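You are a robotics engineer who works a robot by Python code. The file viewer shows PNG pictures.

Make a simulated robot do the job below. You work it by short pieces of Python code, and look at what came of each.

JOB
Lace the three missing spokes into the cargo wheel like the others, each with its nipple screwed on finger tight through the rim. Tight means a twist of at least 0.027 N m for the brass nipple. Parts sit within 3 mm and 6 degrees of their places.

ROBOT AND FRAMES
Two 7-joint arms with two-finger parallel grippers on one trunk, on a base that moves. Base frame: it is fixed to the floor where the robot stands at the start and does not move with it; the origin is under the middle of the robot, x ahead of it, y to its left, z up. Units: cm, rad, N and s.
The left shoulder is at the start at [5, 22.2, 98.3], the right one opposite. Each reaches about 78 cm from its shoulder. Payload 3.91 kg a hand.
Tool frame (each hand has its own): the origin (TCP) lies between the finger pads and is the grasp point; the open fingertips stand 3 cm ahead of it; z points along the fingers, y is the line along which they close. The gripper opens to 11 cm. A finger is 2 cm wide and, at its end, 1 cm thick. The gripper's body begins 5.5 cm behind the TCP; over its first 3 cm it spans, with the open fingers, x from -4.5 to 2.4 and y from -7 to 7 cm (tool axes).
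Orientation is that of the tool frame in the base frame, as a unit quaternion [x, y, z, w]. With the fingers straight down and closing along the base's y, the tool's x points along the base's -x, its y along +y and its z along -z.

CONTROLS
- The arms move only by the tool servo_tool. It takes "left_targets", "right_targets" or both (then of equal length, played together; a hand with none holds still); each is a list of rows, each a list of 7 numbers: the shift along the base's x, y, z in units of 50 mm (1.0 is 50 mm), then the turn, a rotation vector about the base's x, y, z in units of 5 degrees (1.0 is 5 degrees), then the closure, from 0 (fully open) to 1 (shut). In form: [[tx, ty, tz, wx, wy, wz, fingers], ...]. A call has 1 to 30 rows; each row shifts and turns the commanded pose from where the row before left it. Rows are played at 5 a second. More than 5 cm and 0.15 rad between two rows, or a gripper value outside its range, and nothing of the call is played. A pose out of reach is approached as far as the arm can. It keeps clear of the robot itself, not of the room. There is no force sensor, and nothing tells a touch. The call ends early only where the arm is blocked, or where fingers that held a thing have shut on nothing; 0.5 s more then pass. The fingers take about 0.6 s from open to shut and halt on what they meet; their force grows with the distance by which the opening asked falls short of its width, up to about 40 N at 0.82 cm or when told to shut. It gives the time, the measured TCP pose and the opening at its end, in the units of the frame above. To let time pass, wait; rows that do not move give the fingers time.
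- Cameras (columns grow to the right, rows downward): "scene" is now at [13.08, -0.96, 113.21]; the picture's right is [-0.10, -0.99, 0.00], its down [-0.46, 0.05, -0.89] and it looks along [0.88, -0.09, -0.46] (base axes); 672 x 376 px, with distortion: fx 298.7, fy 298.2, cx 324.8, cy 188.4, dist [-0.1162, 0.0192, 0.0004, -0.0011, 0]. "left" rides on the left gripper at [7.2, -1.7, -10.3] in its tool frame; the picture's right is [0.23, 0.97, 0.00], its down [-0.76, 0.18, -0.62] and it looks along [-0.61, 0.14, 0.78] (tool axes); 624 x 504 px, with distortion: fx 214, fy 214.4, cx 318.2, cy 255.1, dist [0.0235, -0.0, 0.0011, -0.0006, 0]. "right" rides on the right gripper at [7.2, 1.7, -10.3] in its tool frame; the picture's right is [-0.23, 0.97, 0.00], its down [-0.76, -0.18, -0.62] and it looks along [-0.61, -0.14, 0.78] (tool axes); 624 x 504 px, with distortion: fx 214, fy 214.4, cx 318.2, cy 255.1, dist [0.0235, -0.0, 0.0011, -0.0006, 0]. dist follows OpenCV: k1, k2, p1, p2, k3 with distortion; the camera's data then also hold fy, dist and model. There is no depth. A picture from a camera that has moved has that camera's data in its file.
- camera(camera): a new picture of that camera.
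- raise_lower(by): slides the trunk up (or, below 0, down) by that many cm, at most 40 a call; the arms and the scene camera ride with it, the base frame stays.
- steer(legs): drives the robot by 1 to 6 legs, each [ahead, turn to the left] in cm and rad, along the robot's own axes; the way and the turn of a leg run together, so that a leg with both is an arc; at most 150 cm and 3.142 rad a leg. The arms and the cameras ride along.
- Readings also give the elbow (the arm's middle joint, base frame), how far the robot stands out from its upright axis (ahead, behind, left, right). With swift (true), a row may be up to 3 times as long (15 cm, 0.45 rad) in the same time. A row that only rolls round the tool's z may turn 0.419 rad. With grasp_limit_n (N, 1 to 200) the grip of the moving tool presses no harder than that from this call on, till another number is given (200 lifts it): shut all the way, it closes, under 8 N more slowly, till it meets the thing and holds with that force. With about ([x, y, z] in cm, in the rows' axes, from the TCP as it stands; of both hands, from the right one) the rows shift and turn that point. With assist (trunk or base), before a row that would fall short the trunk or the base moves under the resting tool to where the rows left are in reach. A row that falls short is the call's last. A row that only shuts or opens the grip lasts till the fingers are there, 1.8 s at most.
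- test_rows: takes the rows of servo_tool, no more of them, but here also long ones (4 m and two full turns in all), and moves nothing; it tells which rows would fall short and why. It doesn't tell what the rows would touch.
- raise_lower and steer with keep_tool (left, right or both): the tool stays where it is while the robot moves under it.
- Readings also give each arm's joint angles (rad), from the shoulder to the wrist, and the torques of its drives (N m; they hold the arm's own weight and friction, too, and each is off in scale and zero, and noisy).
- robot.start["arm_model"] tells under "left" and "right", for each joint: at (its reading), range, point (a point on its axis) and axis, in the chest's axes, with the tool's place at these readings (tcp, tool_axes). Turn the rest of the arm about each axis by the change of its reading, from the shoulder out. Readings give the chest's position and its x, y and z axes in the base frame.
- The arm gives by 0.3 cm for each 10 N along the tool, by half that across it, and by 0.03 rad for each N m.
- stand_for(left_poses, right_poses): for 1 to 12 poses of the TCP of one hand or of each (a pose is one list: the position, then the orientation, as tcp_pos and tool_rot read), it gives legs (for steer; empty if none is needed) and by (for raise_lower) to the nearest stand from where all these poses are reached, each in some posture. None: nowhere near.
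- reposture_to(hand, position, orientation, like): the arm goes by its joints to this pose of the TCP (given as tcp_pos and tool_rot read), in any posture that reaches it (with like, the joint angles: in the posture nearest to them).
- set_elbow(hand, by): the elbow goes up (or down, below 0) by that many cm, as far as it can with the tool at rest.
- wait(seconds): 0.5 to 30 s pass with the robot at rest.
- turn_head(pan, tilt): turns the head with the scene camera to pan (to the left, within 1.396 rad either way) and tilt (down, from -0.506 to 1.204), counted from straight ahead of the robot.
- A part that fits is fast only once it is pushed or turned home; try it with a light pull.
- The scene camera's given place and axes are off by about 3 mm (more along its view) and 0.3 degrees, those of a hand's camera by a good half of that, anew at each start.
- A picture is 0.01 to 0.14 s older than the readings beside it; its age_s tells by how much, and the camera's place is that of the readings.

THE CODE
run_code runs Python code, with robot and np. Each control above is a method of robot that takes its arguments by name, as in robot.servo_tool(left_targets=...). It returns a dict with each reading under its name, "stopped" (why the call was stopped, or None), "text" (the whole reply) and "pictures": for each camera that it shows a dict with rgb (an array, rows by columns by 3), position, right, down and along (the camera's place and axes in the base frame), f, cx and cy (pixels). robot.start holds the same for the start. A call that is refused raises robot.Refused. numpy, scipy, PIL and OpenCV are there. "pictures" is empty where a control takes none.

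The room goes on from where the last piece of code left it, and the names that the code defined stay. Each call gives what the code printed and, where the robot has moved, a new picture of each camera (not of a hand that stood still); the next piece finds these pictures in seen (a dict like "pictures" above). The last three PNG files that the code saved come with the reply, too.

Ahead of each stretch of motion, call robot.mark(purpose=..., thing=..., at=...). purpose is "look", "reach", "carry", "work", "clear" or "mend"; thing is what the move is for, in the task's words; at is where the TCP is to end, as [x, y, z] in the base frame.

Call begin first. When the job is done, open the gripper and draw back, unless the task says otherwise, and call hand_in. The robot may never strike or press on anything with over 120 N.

Request:
begin()

```text
The code runs in /workdir/runs/start0.
clock: 0.0
left_tcp_pos: [40.34, 1.72, 117.81]
left_tool_rot: [0.0, 1.0, 0.0, 0.001]
left_grip_width: 11.03
left_joint angles: [2.583, -0.059, -2.073, 0.737, -0.508, 2.011, -2.368]
left_joint torques: [8.81, 3.64, 1.32, -3.78, 0.06, -0.1, 0.02]
left_elbow: [21.64, 18.54, 122.98]
right_tcp_pos: [35.65, -32.11, 100.11]
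right_tool_rot: [0.0, 1.0, 0.0, -0.001]
right_grip_width: 11.03
right_joint angles: [-0.154, 2.26, 0.447, 1.854, 2.288, -1.58, 0.501]
right_joint torques: [3.89, 3.95, 5.31, -4.66, 0.04, -0.04, -0.03]
right_elbow: [9.79, -44.72, 117.48]
trunk travel left (down, up): [-22.5, 25.7]
robot x, y, heading: [-0.2, -0.36, 0.002]
stands out: [45.1, 29.3, 29.3, 52.1]
chest position: [0.01, 0.03, 98.42]
chest axes: [[1.0, 0.0, 0.0], [0.0, 1.0, 0.0], [0.0, 0.0, 1.0]]
head pan, tilt: [-0.105, 0.483]
at 0 s; pictures: scene, right, left
```

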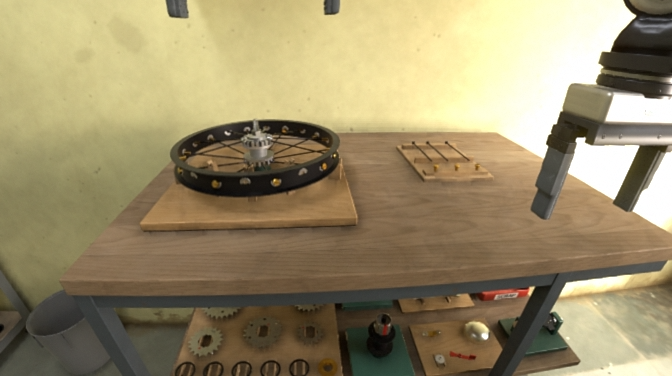

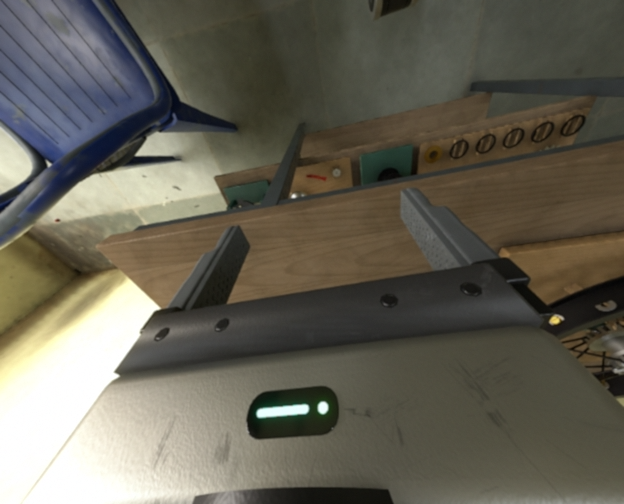

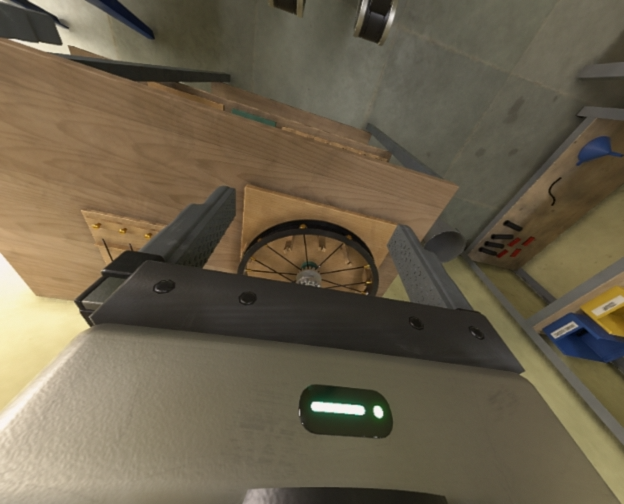

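```python
import cv2, json
from PIL import Image
print(robot.start.keys())
for k,v in robot.start.items():
    if k not in('pictures','text'): print(k, v)
for c,p in robot.start['pictures'].items():
    print(c, {k:(v if k!='rgb' else v.shape) for k,v in p.items()})
print([m for m in dir(robot) if not m.startswith('_')])
def crop(p, box, s, name):
    im=p['rgb'] if isinstance(p,dict) else p
    x0,y0,x1,y1=box
    c=cv2.resize(im[y0:y1,x0:x1],None,fx=s,fy=s,interpolation=cv2.INTER_CUBIC)
    Image.fromarray(c).save(name)
P=robot.start['pictures']
crop(P['scene'],(130,100,370,240),5,'a.png')
crop(P['scene'],(380,125,510,195),8,'b.png')
crop(P['left'],(220,170,420,310),6,'c.png')
```

```text
dict_keys(['stopped', 'text', 'clock', 'left_tcp_pos', 'left_tool_rot', 'left_grip_width', 'left_joint angles', 'left_joint torques', 'left_elbow', 'right_tcp_pos', 'right_tool_rot', 'right_grip_width', 'right_joint angles', 'right_joint torques', 'right_elbow', 'trunk travel left (down, up)', 'robot x, y, heading', 'stands out', 'chest position', 'chest axes', 'head pan, tilt', 'pictures', 'arm_model'])
stopped None
clock 0.0
left_tcp_pos [40.34, 1.72, 117.81]
left_tool_rot [0.0, 1.0, 0.0, 0.001]
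left_grip_width 11.03
left_joint angles [2.583, -0.059, -2.073, 0.737, -0.508, 2.011, -2.368]
left_joint torques [8.81, 3.64, 1.32, -3.78, 0.06, -0.1, 0.02]
left_elbow [21.64, 18.54, 122.98]
right_tcp_pos [35.65, -32.11, 100.11]
right_tool_rot [0.0, 1.0, 0.0, -0.001]
right_grip_width 11.03
right_joint angles [-0.154, 2.26, 0.447, 1.854, 2.288, -1.58, 0.501]
right_joint torques [3.89, 3.95, 5.31, -4.66, 0.04, -0.04, -0.03]
right_elbow [9.79, -44.72, 117.48]
trunk travel left (down, up) [-22.5, 25.7]
robot x, y, heading [-0.2, -0.36, 0.002]
stands out [45.1, 29.3, 29.3, 52.1]
chest position [0.01, 0.03, 98.42]
chest axes [[1.0, 0.0, 0.0], [0.0, 1.0, 0.0], [0.0, 0.0, 1.0]]
head pan, tilt [-0.105, 0.483]
arm_model {'left': {'at': [2.58361, -0.05882, -2.07363, 0.73618, -0.50789, 2.00992, -2.36859], 'range': [[-1.15192, 2.96706], [-0.40143, 2.56563], [-2.56563, 2.56563], [0.03491, 2.51327], [-2.86234, 2.86234], [-2.00713, 2.00713], [-3.00197, 3.00197]], 'point': [[5.0, 15.78, 0.0], [5.0, 22.22, 0.0], [9.72, 21.7, 7.56], [21.49, 18.72, 24.61], [27.61, 14.13, 30.12], [40.29, 1.77, 38.48], [40.3, 1.76, 32.98]], 'axis': [[0.0, -1.0, 0.0], [-0.8484, 0.0, 0.5294], [-0.5285, 0.0589, -0.8469], [0.7584, 0.481, -0.4398], [-0.6478, 0.6309, -0.427], [0.6977, 0.7164, 0.0], [-0.0014, 0.0014, 1.0]], 'slides': [False, False, False, False, False, False, False], 'tcp': [40.32, 1.74, 19.48], 'tool_axes': [[-1.0, -0.0008, -0.0014], [-0.0008, 1.0, -0.0014], [0.0014, -0.0014, -1.0]]}, 'right': {'at': [-0.15289, 2.25985, 0.44715, 1.85424, 2.2876, -1.58005, 0.50039], 'range': [[-1.15192, 2.96706], [-0.40143, 2.56563], [-2.56563, 2.56563], [0.03491, 2.51327], [-2.86234, 2.86234], [-2.00713, 2.00713], [-3.00197, 3.00197]], 'point': [[5.0, -15.78, 0.0], [5.0, -22.22, 0.0], [5.86, -29.12, 5.61], [9.77, -44.64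, 19.09], [18.56, -41.55, 20.48], [35.75, -32.15, 20.66], [35.75, -32.16, 15.16]], 'axis': [[0.0, -1.0, 0.0], [-0.9883, 0.0, 0.1523], [0.0969, -0.7719, 0.6284], [-0.3214, 0.5733, 0.7537], [0.8773, 0.4798, 0.0091], [0.4798, -0.8774, 0.0003], [0.0, -0.0003, -1.0]], 'slides': [False, False, False, False, False, False, False], 'tcp': [35.75, -32.16, 1.66], 'tool_axes': [[-1.0, 0.0, 0.0], [0.0, 1.0, -0.0003], [0.0, -0.0003, -1.0]]}}
scene {'position': array([ 13.08,  -0.96, 113.21]), 'right': array([-0.1043, -0.9946,  0.    ]), 'down': array([-0.4623,  0.0485, -0.8854]), 'along': array([ 0.8806, -0.0923, -0.4649]), 'f': 298.7, 'cx': 324.8, 'cy': 188.4, 'fy': 298.2, 'dist': array([-0.1162,  0.0192,  0.0004, -0.0011,  0.    ]), 'model': 'radial', 'age_s': 0.043, 'rgb': (376, 672, 3)}
right {'position': array([ 28.39, -30.63, 110.37]), 'right': array([ 0.2266,  0.9739, -0.0013]), 'down': array([ 0.7624, -0.1765,  0.6225]), 'along': array([ 0.6061, -0.1421, -0.7826]), 'f': 214.0, 'cx': 318.2, 'cy': 255.1, 'fy': 214.4, 'dist': array([ 0.0235, -0.    ,  0.0011, -0.0006,  0.    ]), 'model': 'radial', 'age_s': 0.019, 'rgb': (504, 624, 3)}
left {'position': array([ 33.1 ,   0.13, 128.14]), 'right': array([-0.2287,  0.9735, -0.0018]), 'down': array([0.7606, 0.1799, 0.6238]), 'along': array([ 0.6076,  0.1414, -0.7816]), 'f': 214.0, 'cx': 318.2, 'cy': 255.1, 'fy': 214.4, 'dist': array([ 0.0235, -0.    ,  0.0011, -0.0006,  0.    ]), 'model': 'radial', 'age_s': 0.029, 'rgb': (504, 624, 3)}
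['Refused', 'start']
at 0 s; pictures: a.png, b.png, c.png
```

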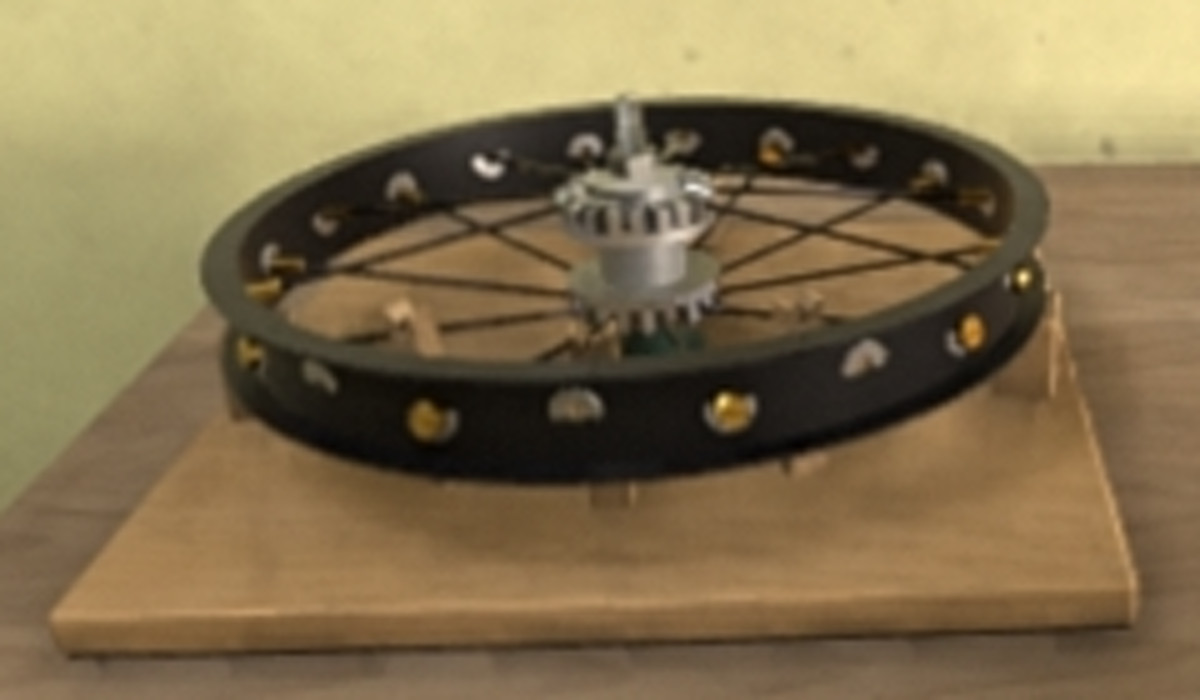

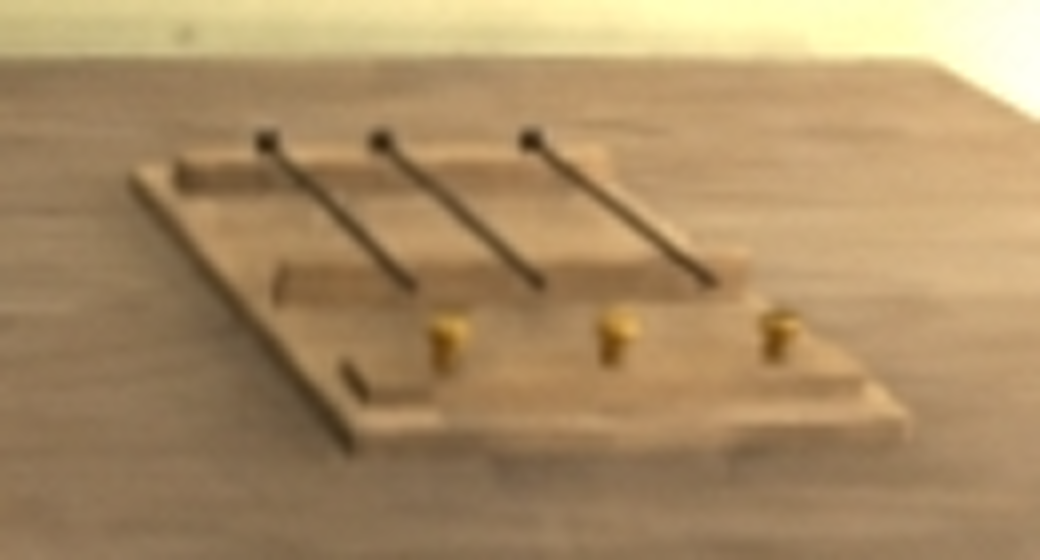

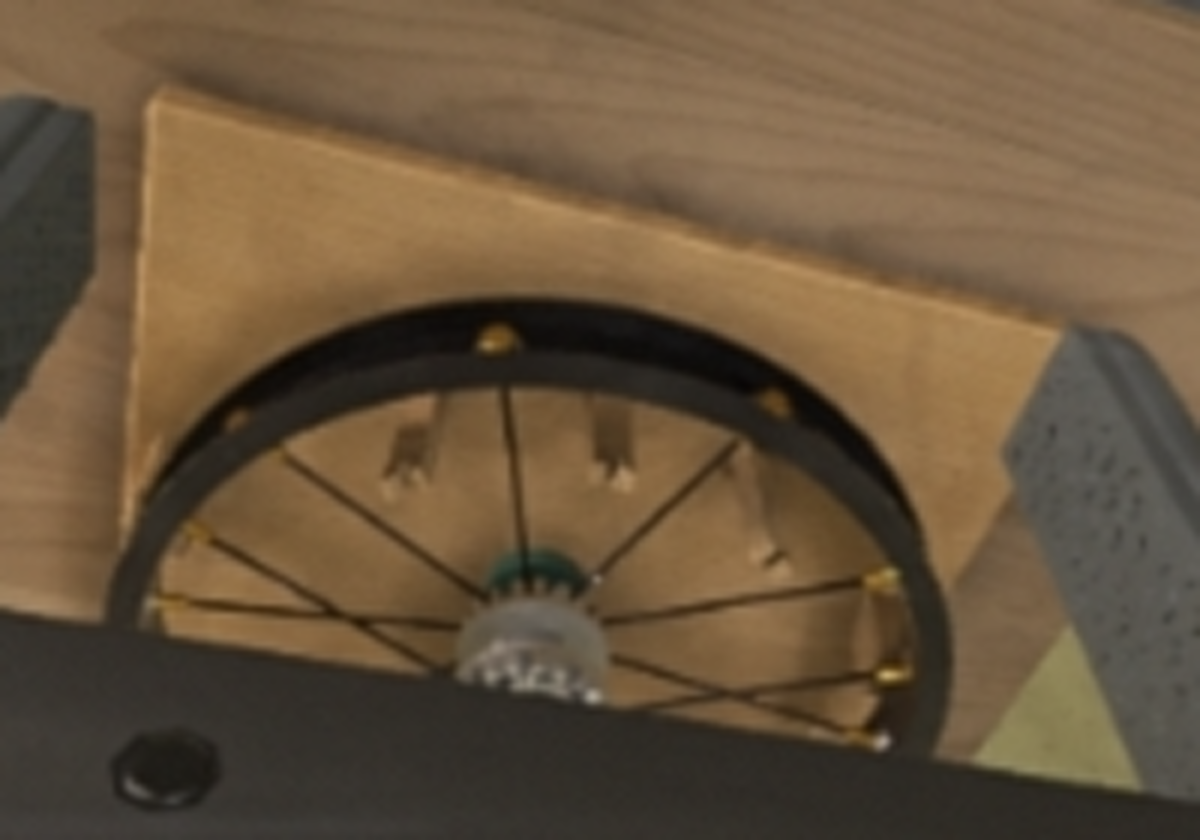

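```python
from scipy.spatial.transform import Rotation as Rot
from scipy.optimize import least_squares
np.set_printoptions(precision=3,suppress=True,linewidth=150)
def KK(p): return np.array([[p['f'],0,p['cx']],[0,p.get('fy',p['f']),p['cy']],[0,0,1.]])
def RR(p):
    R=np.array([p['right'],p['down'],p['along']],float)
    u,s,vt=np.linalg.svd(R); return u@vt
def ray(p,uv):
    n=cv2.undistortPointsIter(np.array([[uv]],float),KK(p),np.array(p['dist'],float),None,None,(cv2.TERM_CRITERIA_COUNT|cv2.TERM_CRITERIA_EPS,100,1e-9))[0,0]
    d=RR(p).T@np.array([n[0],n[1],1.]); return np.array(p['position'],float), d/np.linalg.norm(d)
def proj(p,X):
    X=np.atleast_2d(np.array(X,float)); Y=(X-p['position'])@RR(p).T
    x=Y[:,0]/Y[:,2]; y=Y[:,1]/Y[:,2]; k1,k2,p1,p2,k3=p['dist']; r2=x*x+y*y
    f=1+k1*r2+k2*r2*r2+k3*r2**3
    xd=x*f+2*p1*x*y+p2*(r2+2*x*x); yd=y*f+p1*(r2+2*y*y)+2*p2*x*y
    o=np.stack([p['f']*xd+p['cx'],p['fy']*yd+p['cy']],1)
    return o[0] if len(o)==1 else o
def onz(p,uv,z):
    o,d=ray(p,uv); return o+d*(z-o[2])/d[2]
def tri(*obs):
    A=np.zeros((3,3));b=np.zeros(3)
    for p,uv in obs:
        o,d=ray(p,uv); M=np.eye(3)-np.outer(d,d); A+=M;b+=M@o
    X=np.linalg.solve(A,b)
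    return X,[np.round(proj(p,X)-uv,1) for p,uv in obs]
def uncrop(box,s,uv): return np.array([box[0]+(uv[0]+.5)/s-.5, box[1]+(uv[1]+.5)/s-.5])
S=P['scene'];L=P['left']
a=lambda *uv:uncrop((130,100),5,uv); c=lambda *uv:uncrop((220,170),6,uv)
print('board L',tri((S,a(50,620)),(L,c(1068,335))))
print('board R',tri((S,a(1135,590)),(L,c(152,103))))
print('nip1',tri((S,a(428,420)),(L,c(773,402))))
print('nip2',tri((S,a(730,409)),(L,c(497,338))))
print('nip3',tri((S,a(971,330)),(L,c(236,420))))
print('table L',tri((S,(60,281)),(L,(459,186))))
print('rest L',tri((S,a(402,312)),(L,c(770,562))))
print('rest R',tri((S,a(798,305)),(L,c(404,480))))
def avg(cam,n=6):
    ps=[robot.camera(camera=cam)['pictures'][cam] for i in range(n)]
    p=dict(ps[-1]); p['rgb']=np.clip(np.mean([q['rgb'].astype(float) for q in ps],0)+.5,0,255).astype(np.uint8); return p
r=robot.camera(camera='scene'); print(r['text'])
crop(L,(70,195,180,275),9,'c.png')
```

```text
board L (array([52.354, 22.95 , 87.845]), [array([4.7, 0.1]), array([3.3, 0.1])])
board R (array([ 51.548, -10.076,  87.462]), [array([ 0.5, -0.1]), array([0.4, 0.1])])
nip1 (array([54.457, 11.29 , 93.099]), [array([0.8, 0. ]), array([0.6, 0.1])])
nip2 (array([54.124,  2.094, 93.159]), [array([ 0.9, -0.1]), array([0.8, 0.1])])
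nip3 (array([59.069, -5.709, 93.29 ]), [array([ 0.6, -0.1]), array([0.5, 0.1])])
table L (array([42.384, 31.14 , 85.8  ]), [array([0.5, 0. ]), array([ 0.3, -0. ])])
rest L (array([59.962, 12.993, 94.441]), [array([1.6, 0.1]), array([1.3, 0.2])])
rest R (array([59.482,  0.012, 94.278]), [array([ 0.7, -0.1]), array([0.6, 0.1])])
taken
at 0 s; pictures: c.png
```

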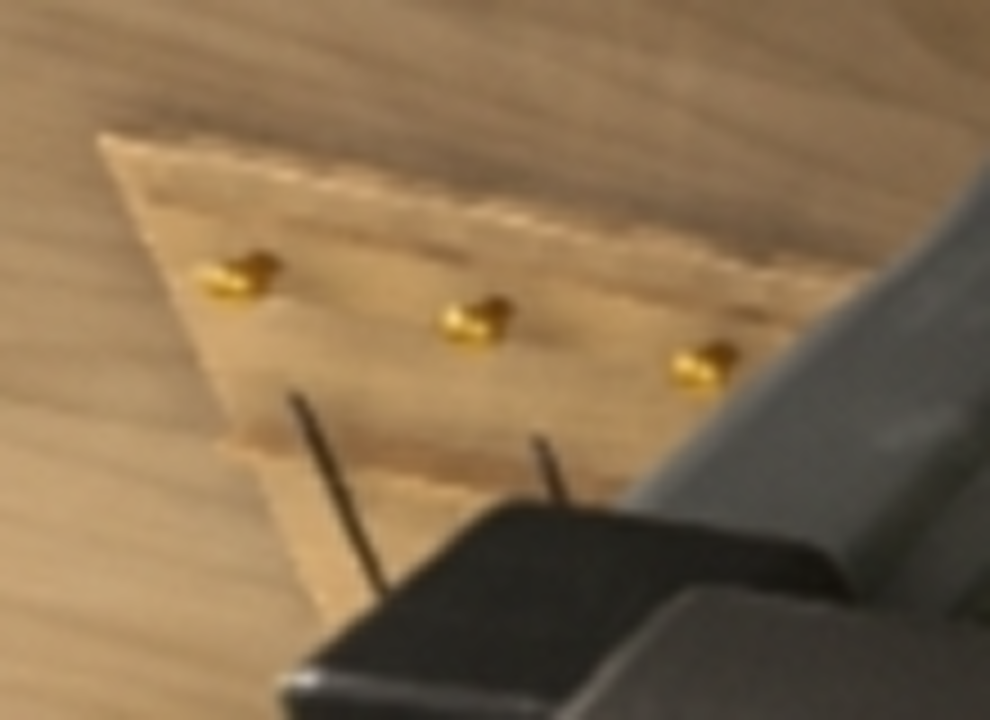

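```python
b=lambda *uv:uncrop((380,125),8,uv); c2=lambda *uv:uncrop((70,195),9,uv)
print('nA',tri((S,b(449,326)),(L,c2(697,370))))
print('nB',tri((S,b(619,324)),(L,c2(468,324))))
print('nC',tri((S,b(780,324)),(L,c2(227,280))))
print('spoke C tip',tri((S,b(715,286)),(L,c2(295,395))))
print('spoke B tip',tri((S,b(543,288)),(L,c2(538,437))))
print('tray corner',tri((S,b(908,415)),(L,c2(100,135))))
for u in [(266,141),(381,140),(531,138)]: print(onz(S,b(*u),88.7))
for u in [(413,290),(543,288),(715,286)]: print(onz(S,b(*u),88.7))
S0=avg('scene',10); L0=avg('left',10)
def crop(p, box, s, name=None, gamma=1.0):
    im=p['rgb'] if isinstance(p,dict) else p
    x0,y0,x1,y1=[int(v) for v in box]
    M=np.array([[1/s,0,x0+.5/s-.5],[0,1/s,y0+.5/s-.5]])
    c=cv2.warpAffine(im,M,(int((x1-x0)*s),int((y1-y0)*s)),flags=cv2.INTER_CUBIC|cv2.WARP_INVERSE_MAP)
    if gamma!=1: c=(255*(c/255.)**gamma).astype(np.uint8)
    if name: Image.fromarray(c).save(name)
    return c
crop(S0,(220,112,300,182),14,'a.png',0.8)
crop(S0,(165,112,345,205),7,'b.png',0.7)
crop(L0,(235,212,385,300),9,'c.png',0.7)
```

```text
nA (array([ 66.696, -29.817,  89.079]), [array([ 0., -0.]), array([0., 0.])])
nB (array([ 66.564, -34.614,  89.016]), [array([ 0., -0.]), array([0., 0.])])
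nC (array([ 66.667, -39.551,  88.818]), [array([ 0.2, -0.1]), array([0.4, 0. ])])
spoke C tip (array([ 70.243, -39.711,  88.428]), [array([ 0.1, -0. ]), array([0.1, 0. ])])
spoke B tip (array([ 70.139, -34.346,  88.595]), [array([ 0.2, -0.1]), array([0.3, 0. ])])
tray corner (array([ 64.664, -42.685,  86.914]), [array([ 0.2, -0.1]), array([0.3, 0. ])])
[ 82.47  -30.852  88.7  ]
[ 82.308 -34.706  88.7  ]
[ 82.191 -39.888  88.7  ]
[ 70.021 -30.341  88.7  ]
[ 69.856 -34.128  88.7  ]
[ 69.603 -39.261  88.7  ]
at 0 s; pictures: a.png, b.png, c.png
```

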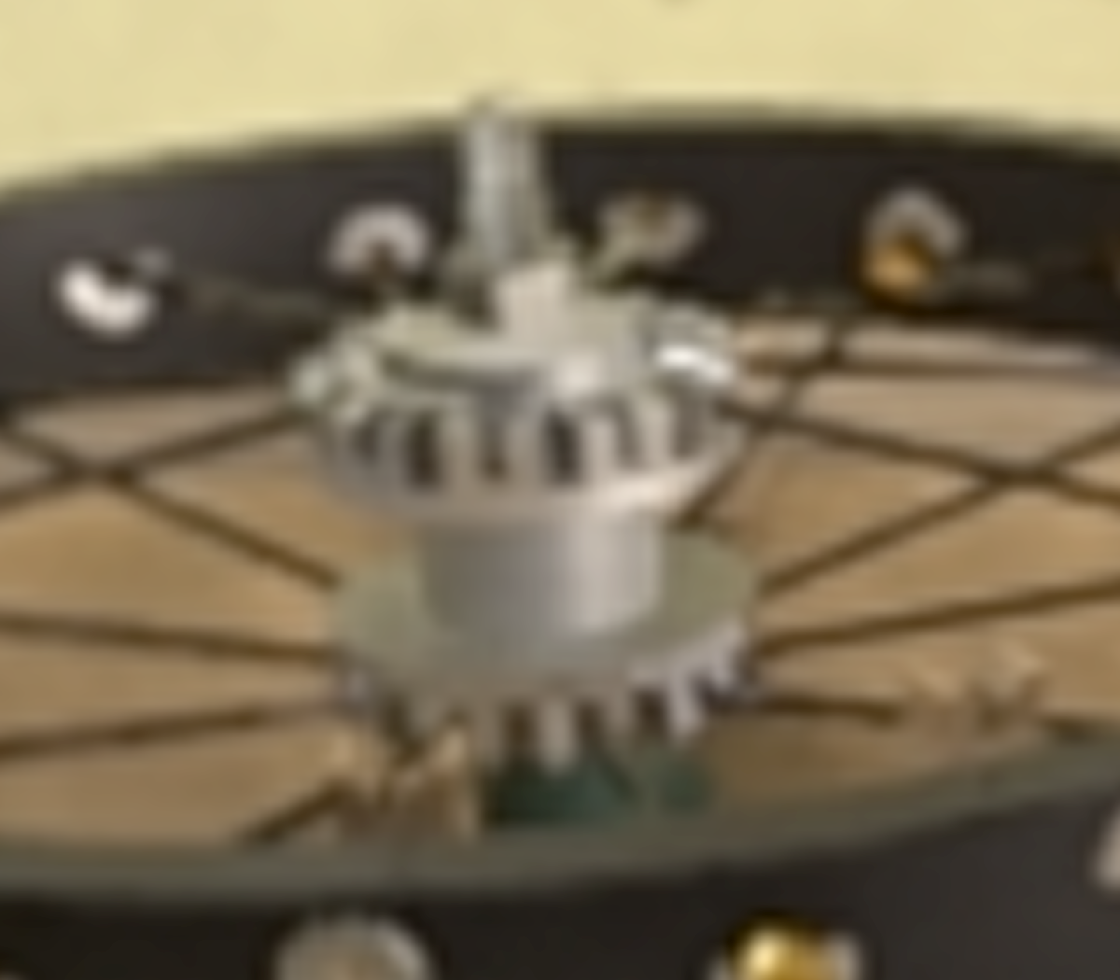

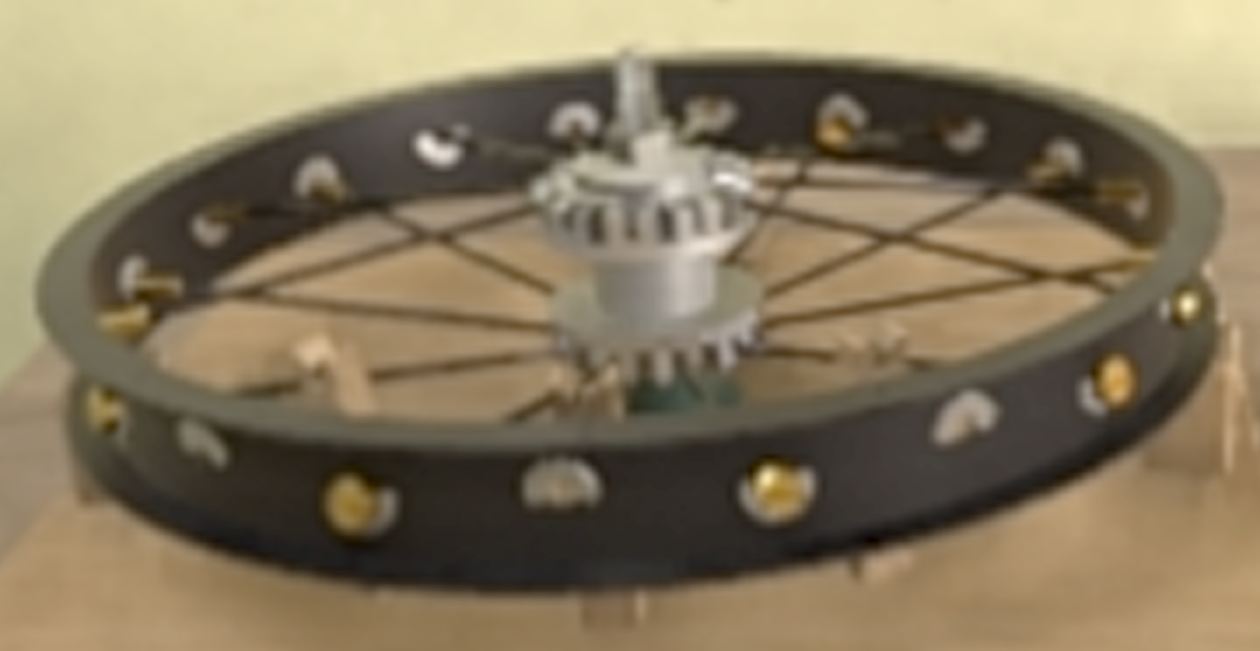

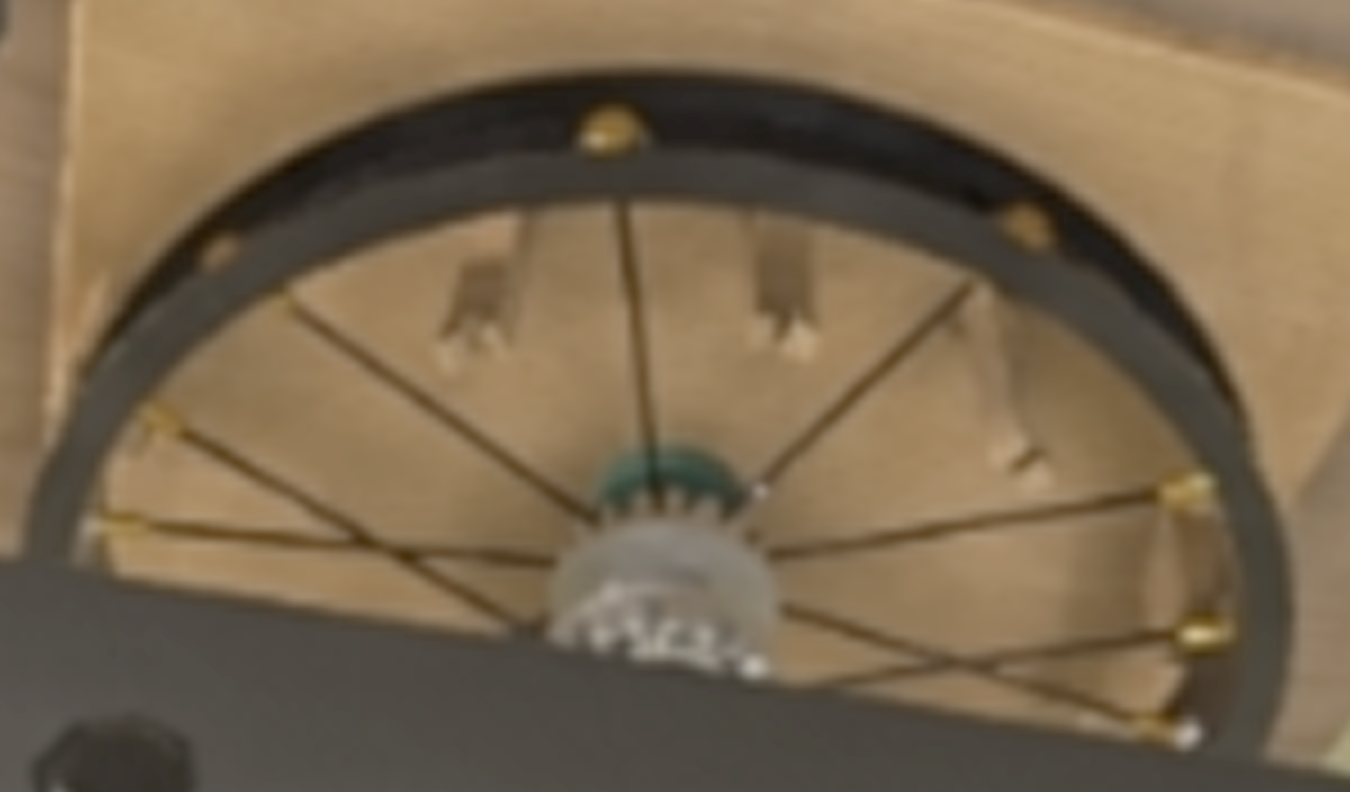

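```python
R0=avg('right',6)
crop(S0,(510,0,672,230),4.5,'a.png',0.7)
crop(R0,(0,0,624,504),2,'b.png',0.8)
crop(L0,(0,0,624,504),2,'c.png',0.8)
AM=robot.start['arm_model']
def fk(hand,q,full=False):
    m=AM[hand]; R=np.eye(3); t=np.zeros(3); pts=[]
    for i in range(7):
        p=np.array(m['point'][i]); ax=np.array(m['axis'][i]); ax=ax/np.linalg.norm(ax)
        pts.append(R@p+t)
        Ri=Rot.from_rotvec(ax*(q[i]-m['at'][i])).as_matrix()
        t=t+R@(p-Ri@p); R=R@Ri
    T=R@np.array(m['tcp'])+t; A=R@np.array(m['tool_axes']).T
    return (T,A,np.array(pts)) if full else (T,A)
for u in [(60,281),(200,283),(400,279),(600,264),(495,133),(345,133)]: print(u,onz(S0,u,85.9))
print(robot.stand_for(right_poses=[[76,-39.7,91.5,0,1,0,0],[76,-30.5,91.5,0,1,0,0],[62,10,99,0,1,0,0]]))
```

```text
(60, 281) [42.283 31.096 85.9  ]
(200, 283) [41.096 11.783 85.9  ]
(400, 279) [ 39.347 -13.254  85.9  ]
(600, 264) [ 37.492 -43.265  85.9  ]
(495, 133) [ 97.851 -65.838  85.9  ]
(345, 133) [100.583 -16.368  85.9  ]
{'stopped': None, 'text': 'legs: [[0.0, -1.107], [16.77, 0.0], [0.0, 2.154]]\nby: 10.0', 'legs': [[0.0, -1.107], [16.77, 0.0], [0.0, 2.154]], 'by': 10.0, 'pictures': {}}
at 0 s; pictures: scene, a.png, b.png, c.png
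```

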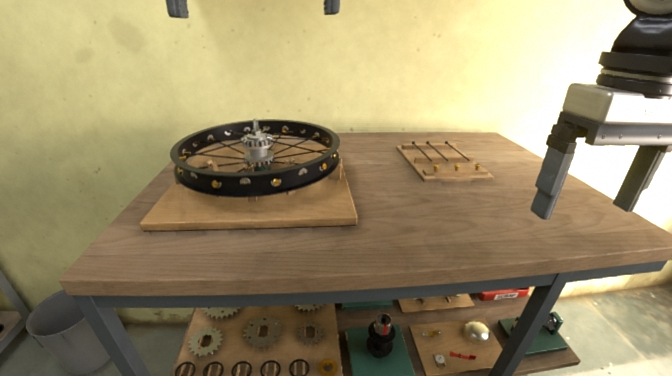

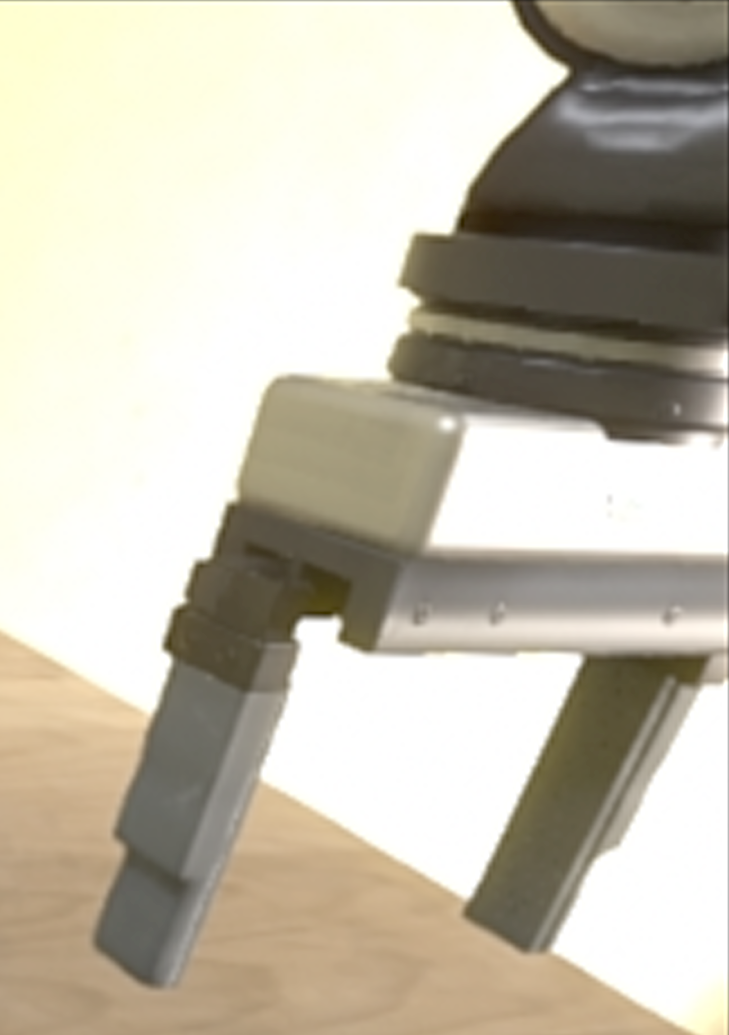

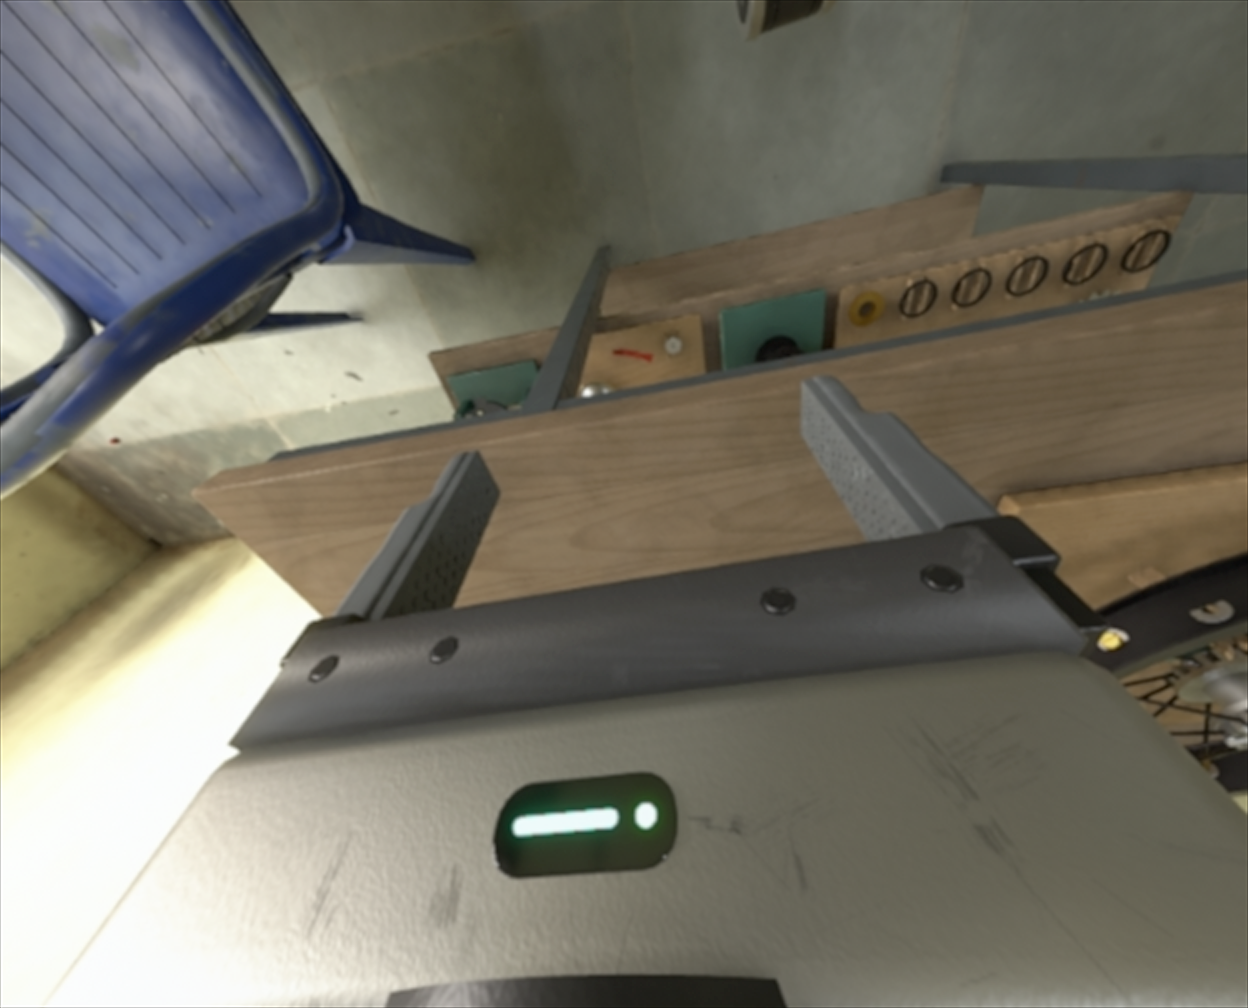

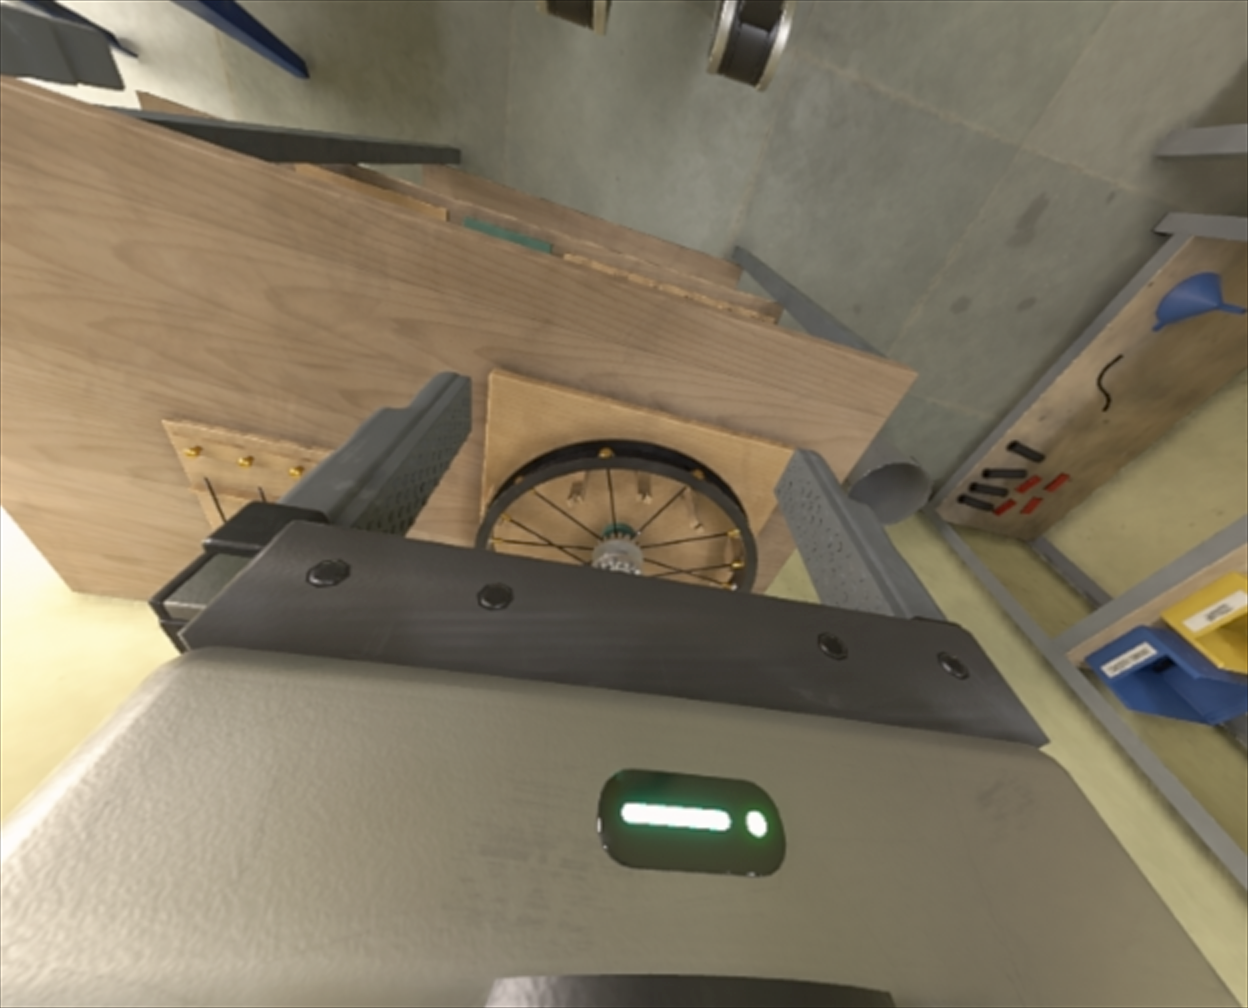

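```python
st=robot.start
def pose(r,h): return np.array(r[h+'_tcp_pos'],float), Rot.from_quat(r[h+'_tool_rot']).as_matrix()
T,A=pose(st,'right')
tl=lambda X:A.T@(X-T)
g=lambda *uv:uncrop((510,0),4.5,uv); h=lambda *uv:uncrop((0,0),2,uv)
def onplane(p,uv,P0,n):
    o,d=ray(p,uv); return o+d*((P0-o)@n)/(d@n)
print('finger -y inner tip corners (scene)',tl(onplane(S0,g(466,912),T+A@[0,-5.5,0],A[:,1])),tl(onplane(S0,g(529,951),T+A@[0,-5.5,0],A[:,1])))
print('hand',tl(onplane(R0,h(479,452),T+A@[0,-5.5,0],A[:,1])),tl(onplane(R0,h(501,492),T+A@[0,-5.5,0],A[:,1])))
print('hand+',tl(onplane(R0,h(801,381),T+A@[0,5.5,0],A[:,1])),tl(onplane(R0,h(801,433),T+A@[0,5.5,0],A[:,1])))
for nm,u,v in [('screw1',(421,612),(941,577)),('screw2',(497,612),(778,600)),('screw3',(672,613),(444,650)),('rail corner',(373,651),(980,527)),('rail back',(412,555),(1083,645))]:
    X,e=tri((S0,g(*u)),(R0,h(*v))); print(nm,tl(X),e)
for u in [(275,378),(238,500),(455,415),(230,506),(213,560),(95,940),(160,987),(115,835),(182,880)]:
    print(u,[tl(onplane(S0,g(*u),T+A@[0,y,0],A[:,1])) for y in (6.3,6.5,7)])
for u in [(415,236),(399,283),(390,370),(460,215),(570,72),(515,5)]:
    o,d=ray(S0,g(*u)); o=tl(o); d=A.T@d; t=-(o[:2]@d[:2])/(d[:2]@d[:2]); X=o+t*d; print(u,'r',np.hypot(*X[:2]),'z',X[2])
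print('wheel',onz(L0,h(738,85),7),onz(L0,h(590,30),7))
print('legs',onz(L0,h(738,250),0),onz(L0,h(460,155),0),onz(R0,h(945,170),0),onz(R0,h(605,248),0))
print('chair',onz(L0,h(305,75),0),onz(R0,h(472,258),0),onz(R0,h(360,318),0))
```

```text
finger -y inner tip corners (scene) [-0.616 -5.5    2.841] [ 1.265 -5.5    2.894]
hand [ 1.113 -5.5    2.461] [-0.645 -5.5    2.497]
hand+ [0.679 5.5   3.528] [-1.256  5.5    3.473]
screw1 [ 2.354  4.36  -6.372] [array([-0.1, -0.3]), array([-0.7, -1.2])]
screw2 [ 2.363  2.303 -6.383] [array([-0.1, -0.4]), array([-0.6, -1.3])]
screw3 [ 2.398 -2.701 -6.399] [array([-0.5, -0.6]), array([-0.9, -1.9])]
rail corner [ 2.346  5.256 -5.583] [array([-0.2, -0.5]), array([-1.1, -1.6])]
rail back [ 2.358  5.14  -7.499] [array([-0. , -0.2]), array([-0.6, -0.8])]
(275, 378) [array([ -0.92 ,   6.3  , -10.195]), array([ -0.73 ,   6.5  , -10.218]), array([ -0.257,   7.   , -10.275])]
(238, 500) [array([-0.942,  6.3  , -7.687]), array([-0.752,  6.5  , -7.73 ]), array([-0.279,  7.   , -7.838])]
(455, 415) [array([  3.143,   6.3  , -10.247]), array([  3.3 ,   6.5 , -10.27]), array([  3.691,   7.   , -10.327])]
(230, 506) [array([-1.097,  6.3  , -7.52 ]), array([-0.906,  6.5  , -7.565]), array([-0.43 ,  7.   , -7.676])]
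(213, 560) [array([-1.11 ,  6.3  , -6.347]), array([-0.919,  6.5  , -6.401]), array([-0.442,  7.   , -6.536])]
(95, 940) [array([-0.858,  6.3  ,  2.939]), array([-0.67 ,  6.5  ,  2.811]), array([-0.198,  7.   ,  2.489])]
(160, 987) [array([1.347, 6.3  , 2.859]), array([1.518, 6.5  , 2.731]), array([1.945, 7.   , 2.411])]
(115, 835) [array([-1.339,  6.3  ,  0.348]), array([-1.146,  6.5  ,  0.241]), array([-0.665,  7.   , -0.029])]
(182, 880) [array([0.863, 6.3  , 0.35 ]), array([1.038, 6.5  , 0.243]), array([ 1.475,  7.   , -0.027])]
(415, 236) r 3.162071629796996 z -13.1112505851358
(399, 283) r 3.1908173695361564 z -12.146212527978099
(390, 370) r 2.8571569702588295 z -10.359008172428933
(460, 215) r 2.485504547704026 z -13.600373593731119
(570, 72) r 1.461118420335275 z -16.355957535800822
(515, 5) r 2.689982663369173 z -17.5319758547318
wheel [16.899 16.877  7.   ] [ 16.539 -13.002   7.   ]
legs [43.602 29.013  0.   ] [ 41.047 -39.62    0.   ] [43.433 28.662  0.   ] [ 40.317 -40.752   0.   ]
chair [ 35.916 -70.138   0.   ] [ 35.594 -70.144   0.   ] [  41.24  -102.067    0.   ]
at 0 s; pictures: none, as the robot has not moved
```

```python
def Rz(a): return Rot.from_rotvec([0,0,a]).as_matrix()
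def Ry(a): return Rot.from_rotvec([0,a,0]).as_matrix()
def Rx(a): return Rot.from_rotvec([a,0,0]).as_matrix()
D=np.deg2rad
DOWN=np.diag([-1.,1,-1])
def ik(hand,T,A,stand,q0,w=0.02):
    bx,by,hd,cz=stand
    Tl=Rz(-hd)@(np.array(T)-[bx,by,cz]); Al=Rz(-hd)@A
    rg=np.array(AM[hand]['range']); q0=np.clip(q0,rg[:,0]+.03,rg[:,1]-.03)
    def f(q):
        t,a=fk(hand,q); return np.r_[t-Tl,20*Rot.from_matrix(a@Al.T).as_rotvec(),w*(q-q0)]
    s=least_squares(f,q0,bounds=(rg[:,0]+.02,rg[:,1]-.02))
    e=np.linalg.norm(s.fun[:6]); pts=fk(hand,s.x,True)[2]
    return s.x,e,Rz(hd)@pts[3]+[bx,by,cz]
qR=np.array(st['right_joint angles']); qL=np.array(st['left_joint angles'])
C0=np.array([68.44,6.17])
def quat(A): return Rot.from_matrix(A).as_quat()
def nip_pose(ang,roll=0,tilt=10,r=12+5.8,z=93.6):
    A=Rz(D(ang-180))@Ry(D(-90-tilt))@Rz(np.pi)@DOWN@Rz(D(roll))
    head=np.r_[C0+14.8*np.array([np.cos(D(ang)),np.sin(D(ang))]),z]
    return head-A[:,2]*2.8,A
print(nip_pose(178))
for stand in [(18,0,0,108),(20,0,0,108),(18,0,.15,108)]:
    print(stand)
    for T_,A_ in [([76.5,-39.8,91],DOWN),([76.5,-39.8,91],Ry(D(-8))@DOWN),([76.5,-30.5,91],DOWN)]+[(np.r_[C0+7.5*np.array([np.cos(D(an)),np.sin(D(an))]),97.5],Rz(D(an-180))@Ry(D(-10))@DOWN) for an in (142,178,214)]:
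        print(*ik('right',T_,A_,stand,qR))
for an in (142,178,214):
    T_,A_=nip_pose(an)
    for hd in ('right','left'):
        print(an,hd,robot.stand_for(**{hd+'_poses':[list(np.r_[nip_pose(an,ro)[0],quat(nip_pose(an,ro)[1])]) for ro in (-40,0,40)]})['text'].replace('\n',' '))
```

```text
(array([50.893,  6.783, 93.114]), array([[-0.174, -0.035,  0.984],
       [ 0.006, -0.999, -0.034],
       [ 0.985, -0.   ,  0.174]]))
(18, 0, 0, 108)
[-1.132  2.546  0.553  0.902  2.352 -1.23  -0.007] 1.45482250370087 [ 46.558 -38.053 117.175]
[-1.122  2.511  0.577  0.956  2.305 -1.126  0.022] 6.968636536674392e-05 [ 45.964 -38.891 117.195]
[-1.132  2.546  0.772  1.129  2.145 -1.213  0.3  ] 2.0593171709772666 [ 46.618 -37.766 117.504]
[-1.132  2.546  1.348  2.023  1.712 -0.99   2.055] 17.152587176794253 [ 46.476 -37.308 118.539]
[-1.132  2.546  1.35   2.036  1.705 -1.031  1.448] 12.237209009254828 [ 46.475 -37.307 118.544]
[-1.132  2.546  1.323  1.96   1.772 -1.055  0.734] 8.096830578038354 [ 46.491 -37.317 118.493]
(20, 0, 0, 108)
[-1.132  2.546  0.542  0.905  2.362 -1.27  -0.011] 0.026586253660899097 [ 48.553 -38.068 117.161]
[-1.045  2.452  0.545  1.105  2.256 -1.086  0.081] 5.094999726281288e-05 [ 46.292 -40.356 118.371]
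[-1.132  2.546  0.775  1.146  2.142 -1.252  0.316] 0.6693029757490091 [ 48.618 -37.763 117.509]
[-1.132  2.546  1.363  2.058  1.719 -1.006  2.091] 16.765229663065078 [ 48.466 -37.302 118.568]
[-1.132  2.546  1.368  2.076  1.708 -1.049  1.49 ] 11.877005127462246 [ 48.464 -37.301 118.577]
[-1.132  2.546  1.342  2.005  1.768 -1.076  0.782] 7.624569356239624 [ 48.48  -37.31  118.528]
(18, 0, 0.15, 108)
[-1.042  2.348  0.481  0.976  2.289 -1.268  0.013] 7.041009538753569e-05 [ 48.604 -38.652 117.328]
[-0.93   2.265  0.442  1.164  2.192 -1.091  0.1  ] 4.4693822356246475e-05 [ 46.288 -40.779 118.319]
[-1.005  2.46   0.506  1.164  2.284 -1.199  0.253] 4.3841892208784266e-05 [ 49.688 -35.879 119.243]
[-1.132  2.546  1.341  1.96   1.735 -1.136  2.132] 12.760058099286361 [ 51.736 -32.635 118.527]
[-1.132  2.546  1.349  1.987  1.72  -1.188  1.541] 7.952443338730726 [ 51.731 -32.633 118.542]
[-1.132  2.546  1.323  1.912  1.776 -1.222  0.833] 3.599129017928088 [ 51.747 -32.64  118.493]
142 right legs: [[0.0, 1.107], [16.77, 0.0], [0.0, -1.107]] by: 0.0
142 left legs: [] by: 0.0
178 right legs: [] by: 0.0
178 left legs: [] by: 0.0
214 right legs: [] by: 0.0
214 left legs: [[7.5, 0.0]] by: 0.0
at 0 s; pictures: scene
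```

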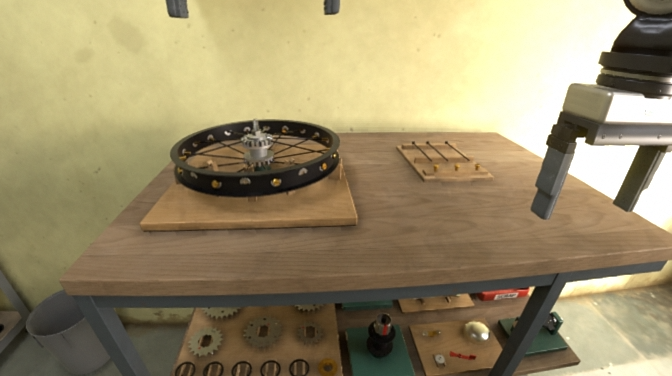

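```python
FAR=DOWN@Rz(np.pi)   # fingers down, camera on the far side
rng=np.random.default_rng(0)
def allik(hand,T_,A_,stand,n=25):
    rg=np.array(AM[hand]['range']); out=[]
    for i in range(n):
        q,e,el=ik(hand,T_,A_,stand,rng.uniform(rg[:,0],rg[:,1]))
        if e<0.01: out.append((np.min(np.minimum(q-rg[:,0],rg[:,1]-q)),q,el))
    out.sort(key=lambda x:-x[0]); return out
for o in allik('right',[76.5,-35,91],FAR,(19,0,0.15,112))[:6]: print(*o)
print()
for o in allik('right',*nip_pose(178),(8,0,0.0,112))[:6]: print(*o)
print()
for o in allik('right',*nip_pose(214),(8,0,0.0,112))[:6]: print(*o)
print()
for o in allik('right',*nip_pose(142),(8,12,0.0,112))[:6]: print(*o)
```

```text
0.4903861289985141 [ 1.549  0.993 -1.606  1.161 -1.56   1.517  0.318] [ 48.56  -42.108 111.542]
0.32627963586276487 [ 1.814 -0.075  2.068  1.161 -2.004 -1.251  2.339] [ 56.031 -16.388 118.242]
0.30549408190268956 [ 1.773 -0.096  1.992  1.162  1.215  1.295 -0.823] [ 56.143 -15.813 117.16 ]
0.26182127687144163 [ 1.626 -0.14   1.738  1.161 -1.686 -1.447  2.282] [ 56.325 -14.62  113.311]
0.2589792759688499 [ 1.446 -0.142  1.432  1.162  1.733  1.632 -0.856] [ 56.14  -14.573 108.562]
0.2553741893441904 [ 1.483 -0.146  1.495  1.16  -1.466 -1.594  2.282] [ 56.215 -14.467 109.538]

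0.4378169141425924 [ 0.613  0.036 -1.475  1.698  2.016  1.558  1.442] [ 30.312 -21.296  87.724]
0.4348779936380929 [ 0.586  0.033 -1.45   1.698  1.992  1.532  1.43 ] [ 29.691 -21.215  87.296]
0.4131513041963437 [ 0.652  0.039 -1.513  1.697 -1.091 -1.594 -1.681] [ 31.192 -21.371  88.373]
0.4034274838772441 [ 0.428  0.002 -1.3    1.698  1.857  1.377  1.372] [ 25.846 -20.337  85.143]
0.3777977852002983 [ 0.691  0.041 -1.55   1.697 -1.056 -1.629 -1.662] [ 32.043 -21.414  89.052]
0.3739980771331757 [ 0.337 -0.027 -1.214  1.698  1.78   1.282  1.348] [ 23.497 -19.516  84.208]

0.49849613908944823 [-0.065  0.137 -0.384  2.015 -2.215  0.222 -0.778] [ 12.927 -25.529  82.354]
0.49848256752200104 [-0.055  0.162 -0.404  2.015 -2.279  0.2   -0.695] [ 13.228 -26.23   82.441]
0.49828468298729023 [ 0.658  0.732 -1.343  2.015 -1.158 -0.694 -1.212] [ 27.7   -40.644  93.715]
0.4982261727374504 [ 0.989  0.74  -1.731  2.015 -1.109 -0.923 -1.064] [ 32.313 -40.82   98.925]
0.4982185335196636 [ 1.049  0.731 -1.801  2.015 -1.096 -0.965 -1.038] [ 33.117 -40.634  99.912]
0.4982000101051973 [ 1.226  0.684 -2.012  2.015 -1.05  -1.094 -0.957] [ 35.507 -39.617 103.017]

0.020000058382317054 [ 0.524 -0.381 -1.098  1.096  1.676  1.783  1.439] [27.279  2.524 89.118]
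0.020000007375921447 [ 0.525 -0.381 -1.099  1.095 -1.464 -1.784 -1.702] [27.298  2.525 89.13 ]
0.020000006241871704 [ 0.732 -0.314 -1.376  1.095 -1.1   -1.987 -1.639] [31.796  0.849 91.651]
0.02000000135074076 [ 0.525 -0.381 -1.099  1.095 -1.464 -1.784 -1.702] [27.298  2.525 89.131]
0.02000000049769124 [ 0.732 -0.314 -1.376  1.095 -1.1   -1.987 -1.639] [31.796  0.848 91.651]
0.02000000010395525 [ 0.525 -0.381 -1.099  1.095 -1.464 -1.784 -1.702] [27.298  2.525 89.13 ]
at 0 s; pictures: none, as the robot has not moved
```

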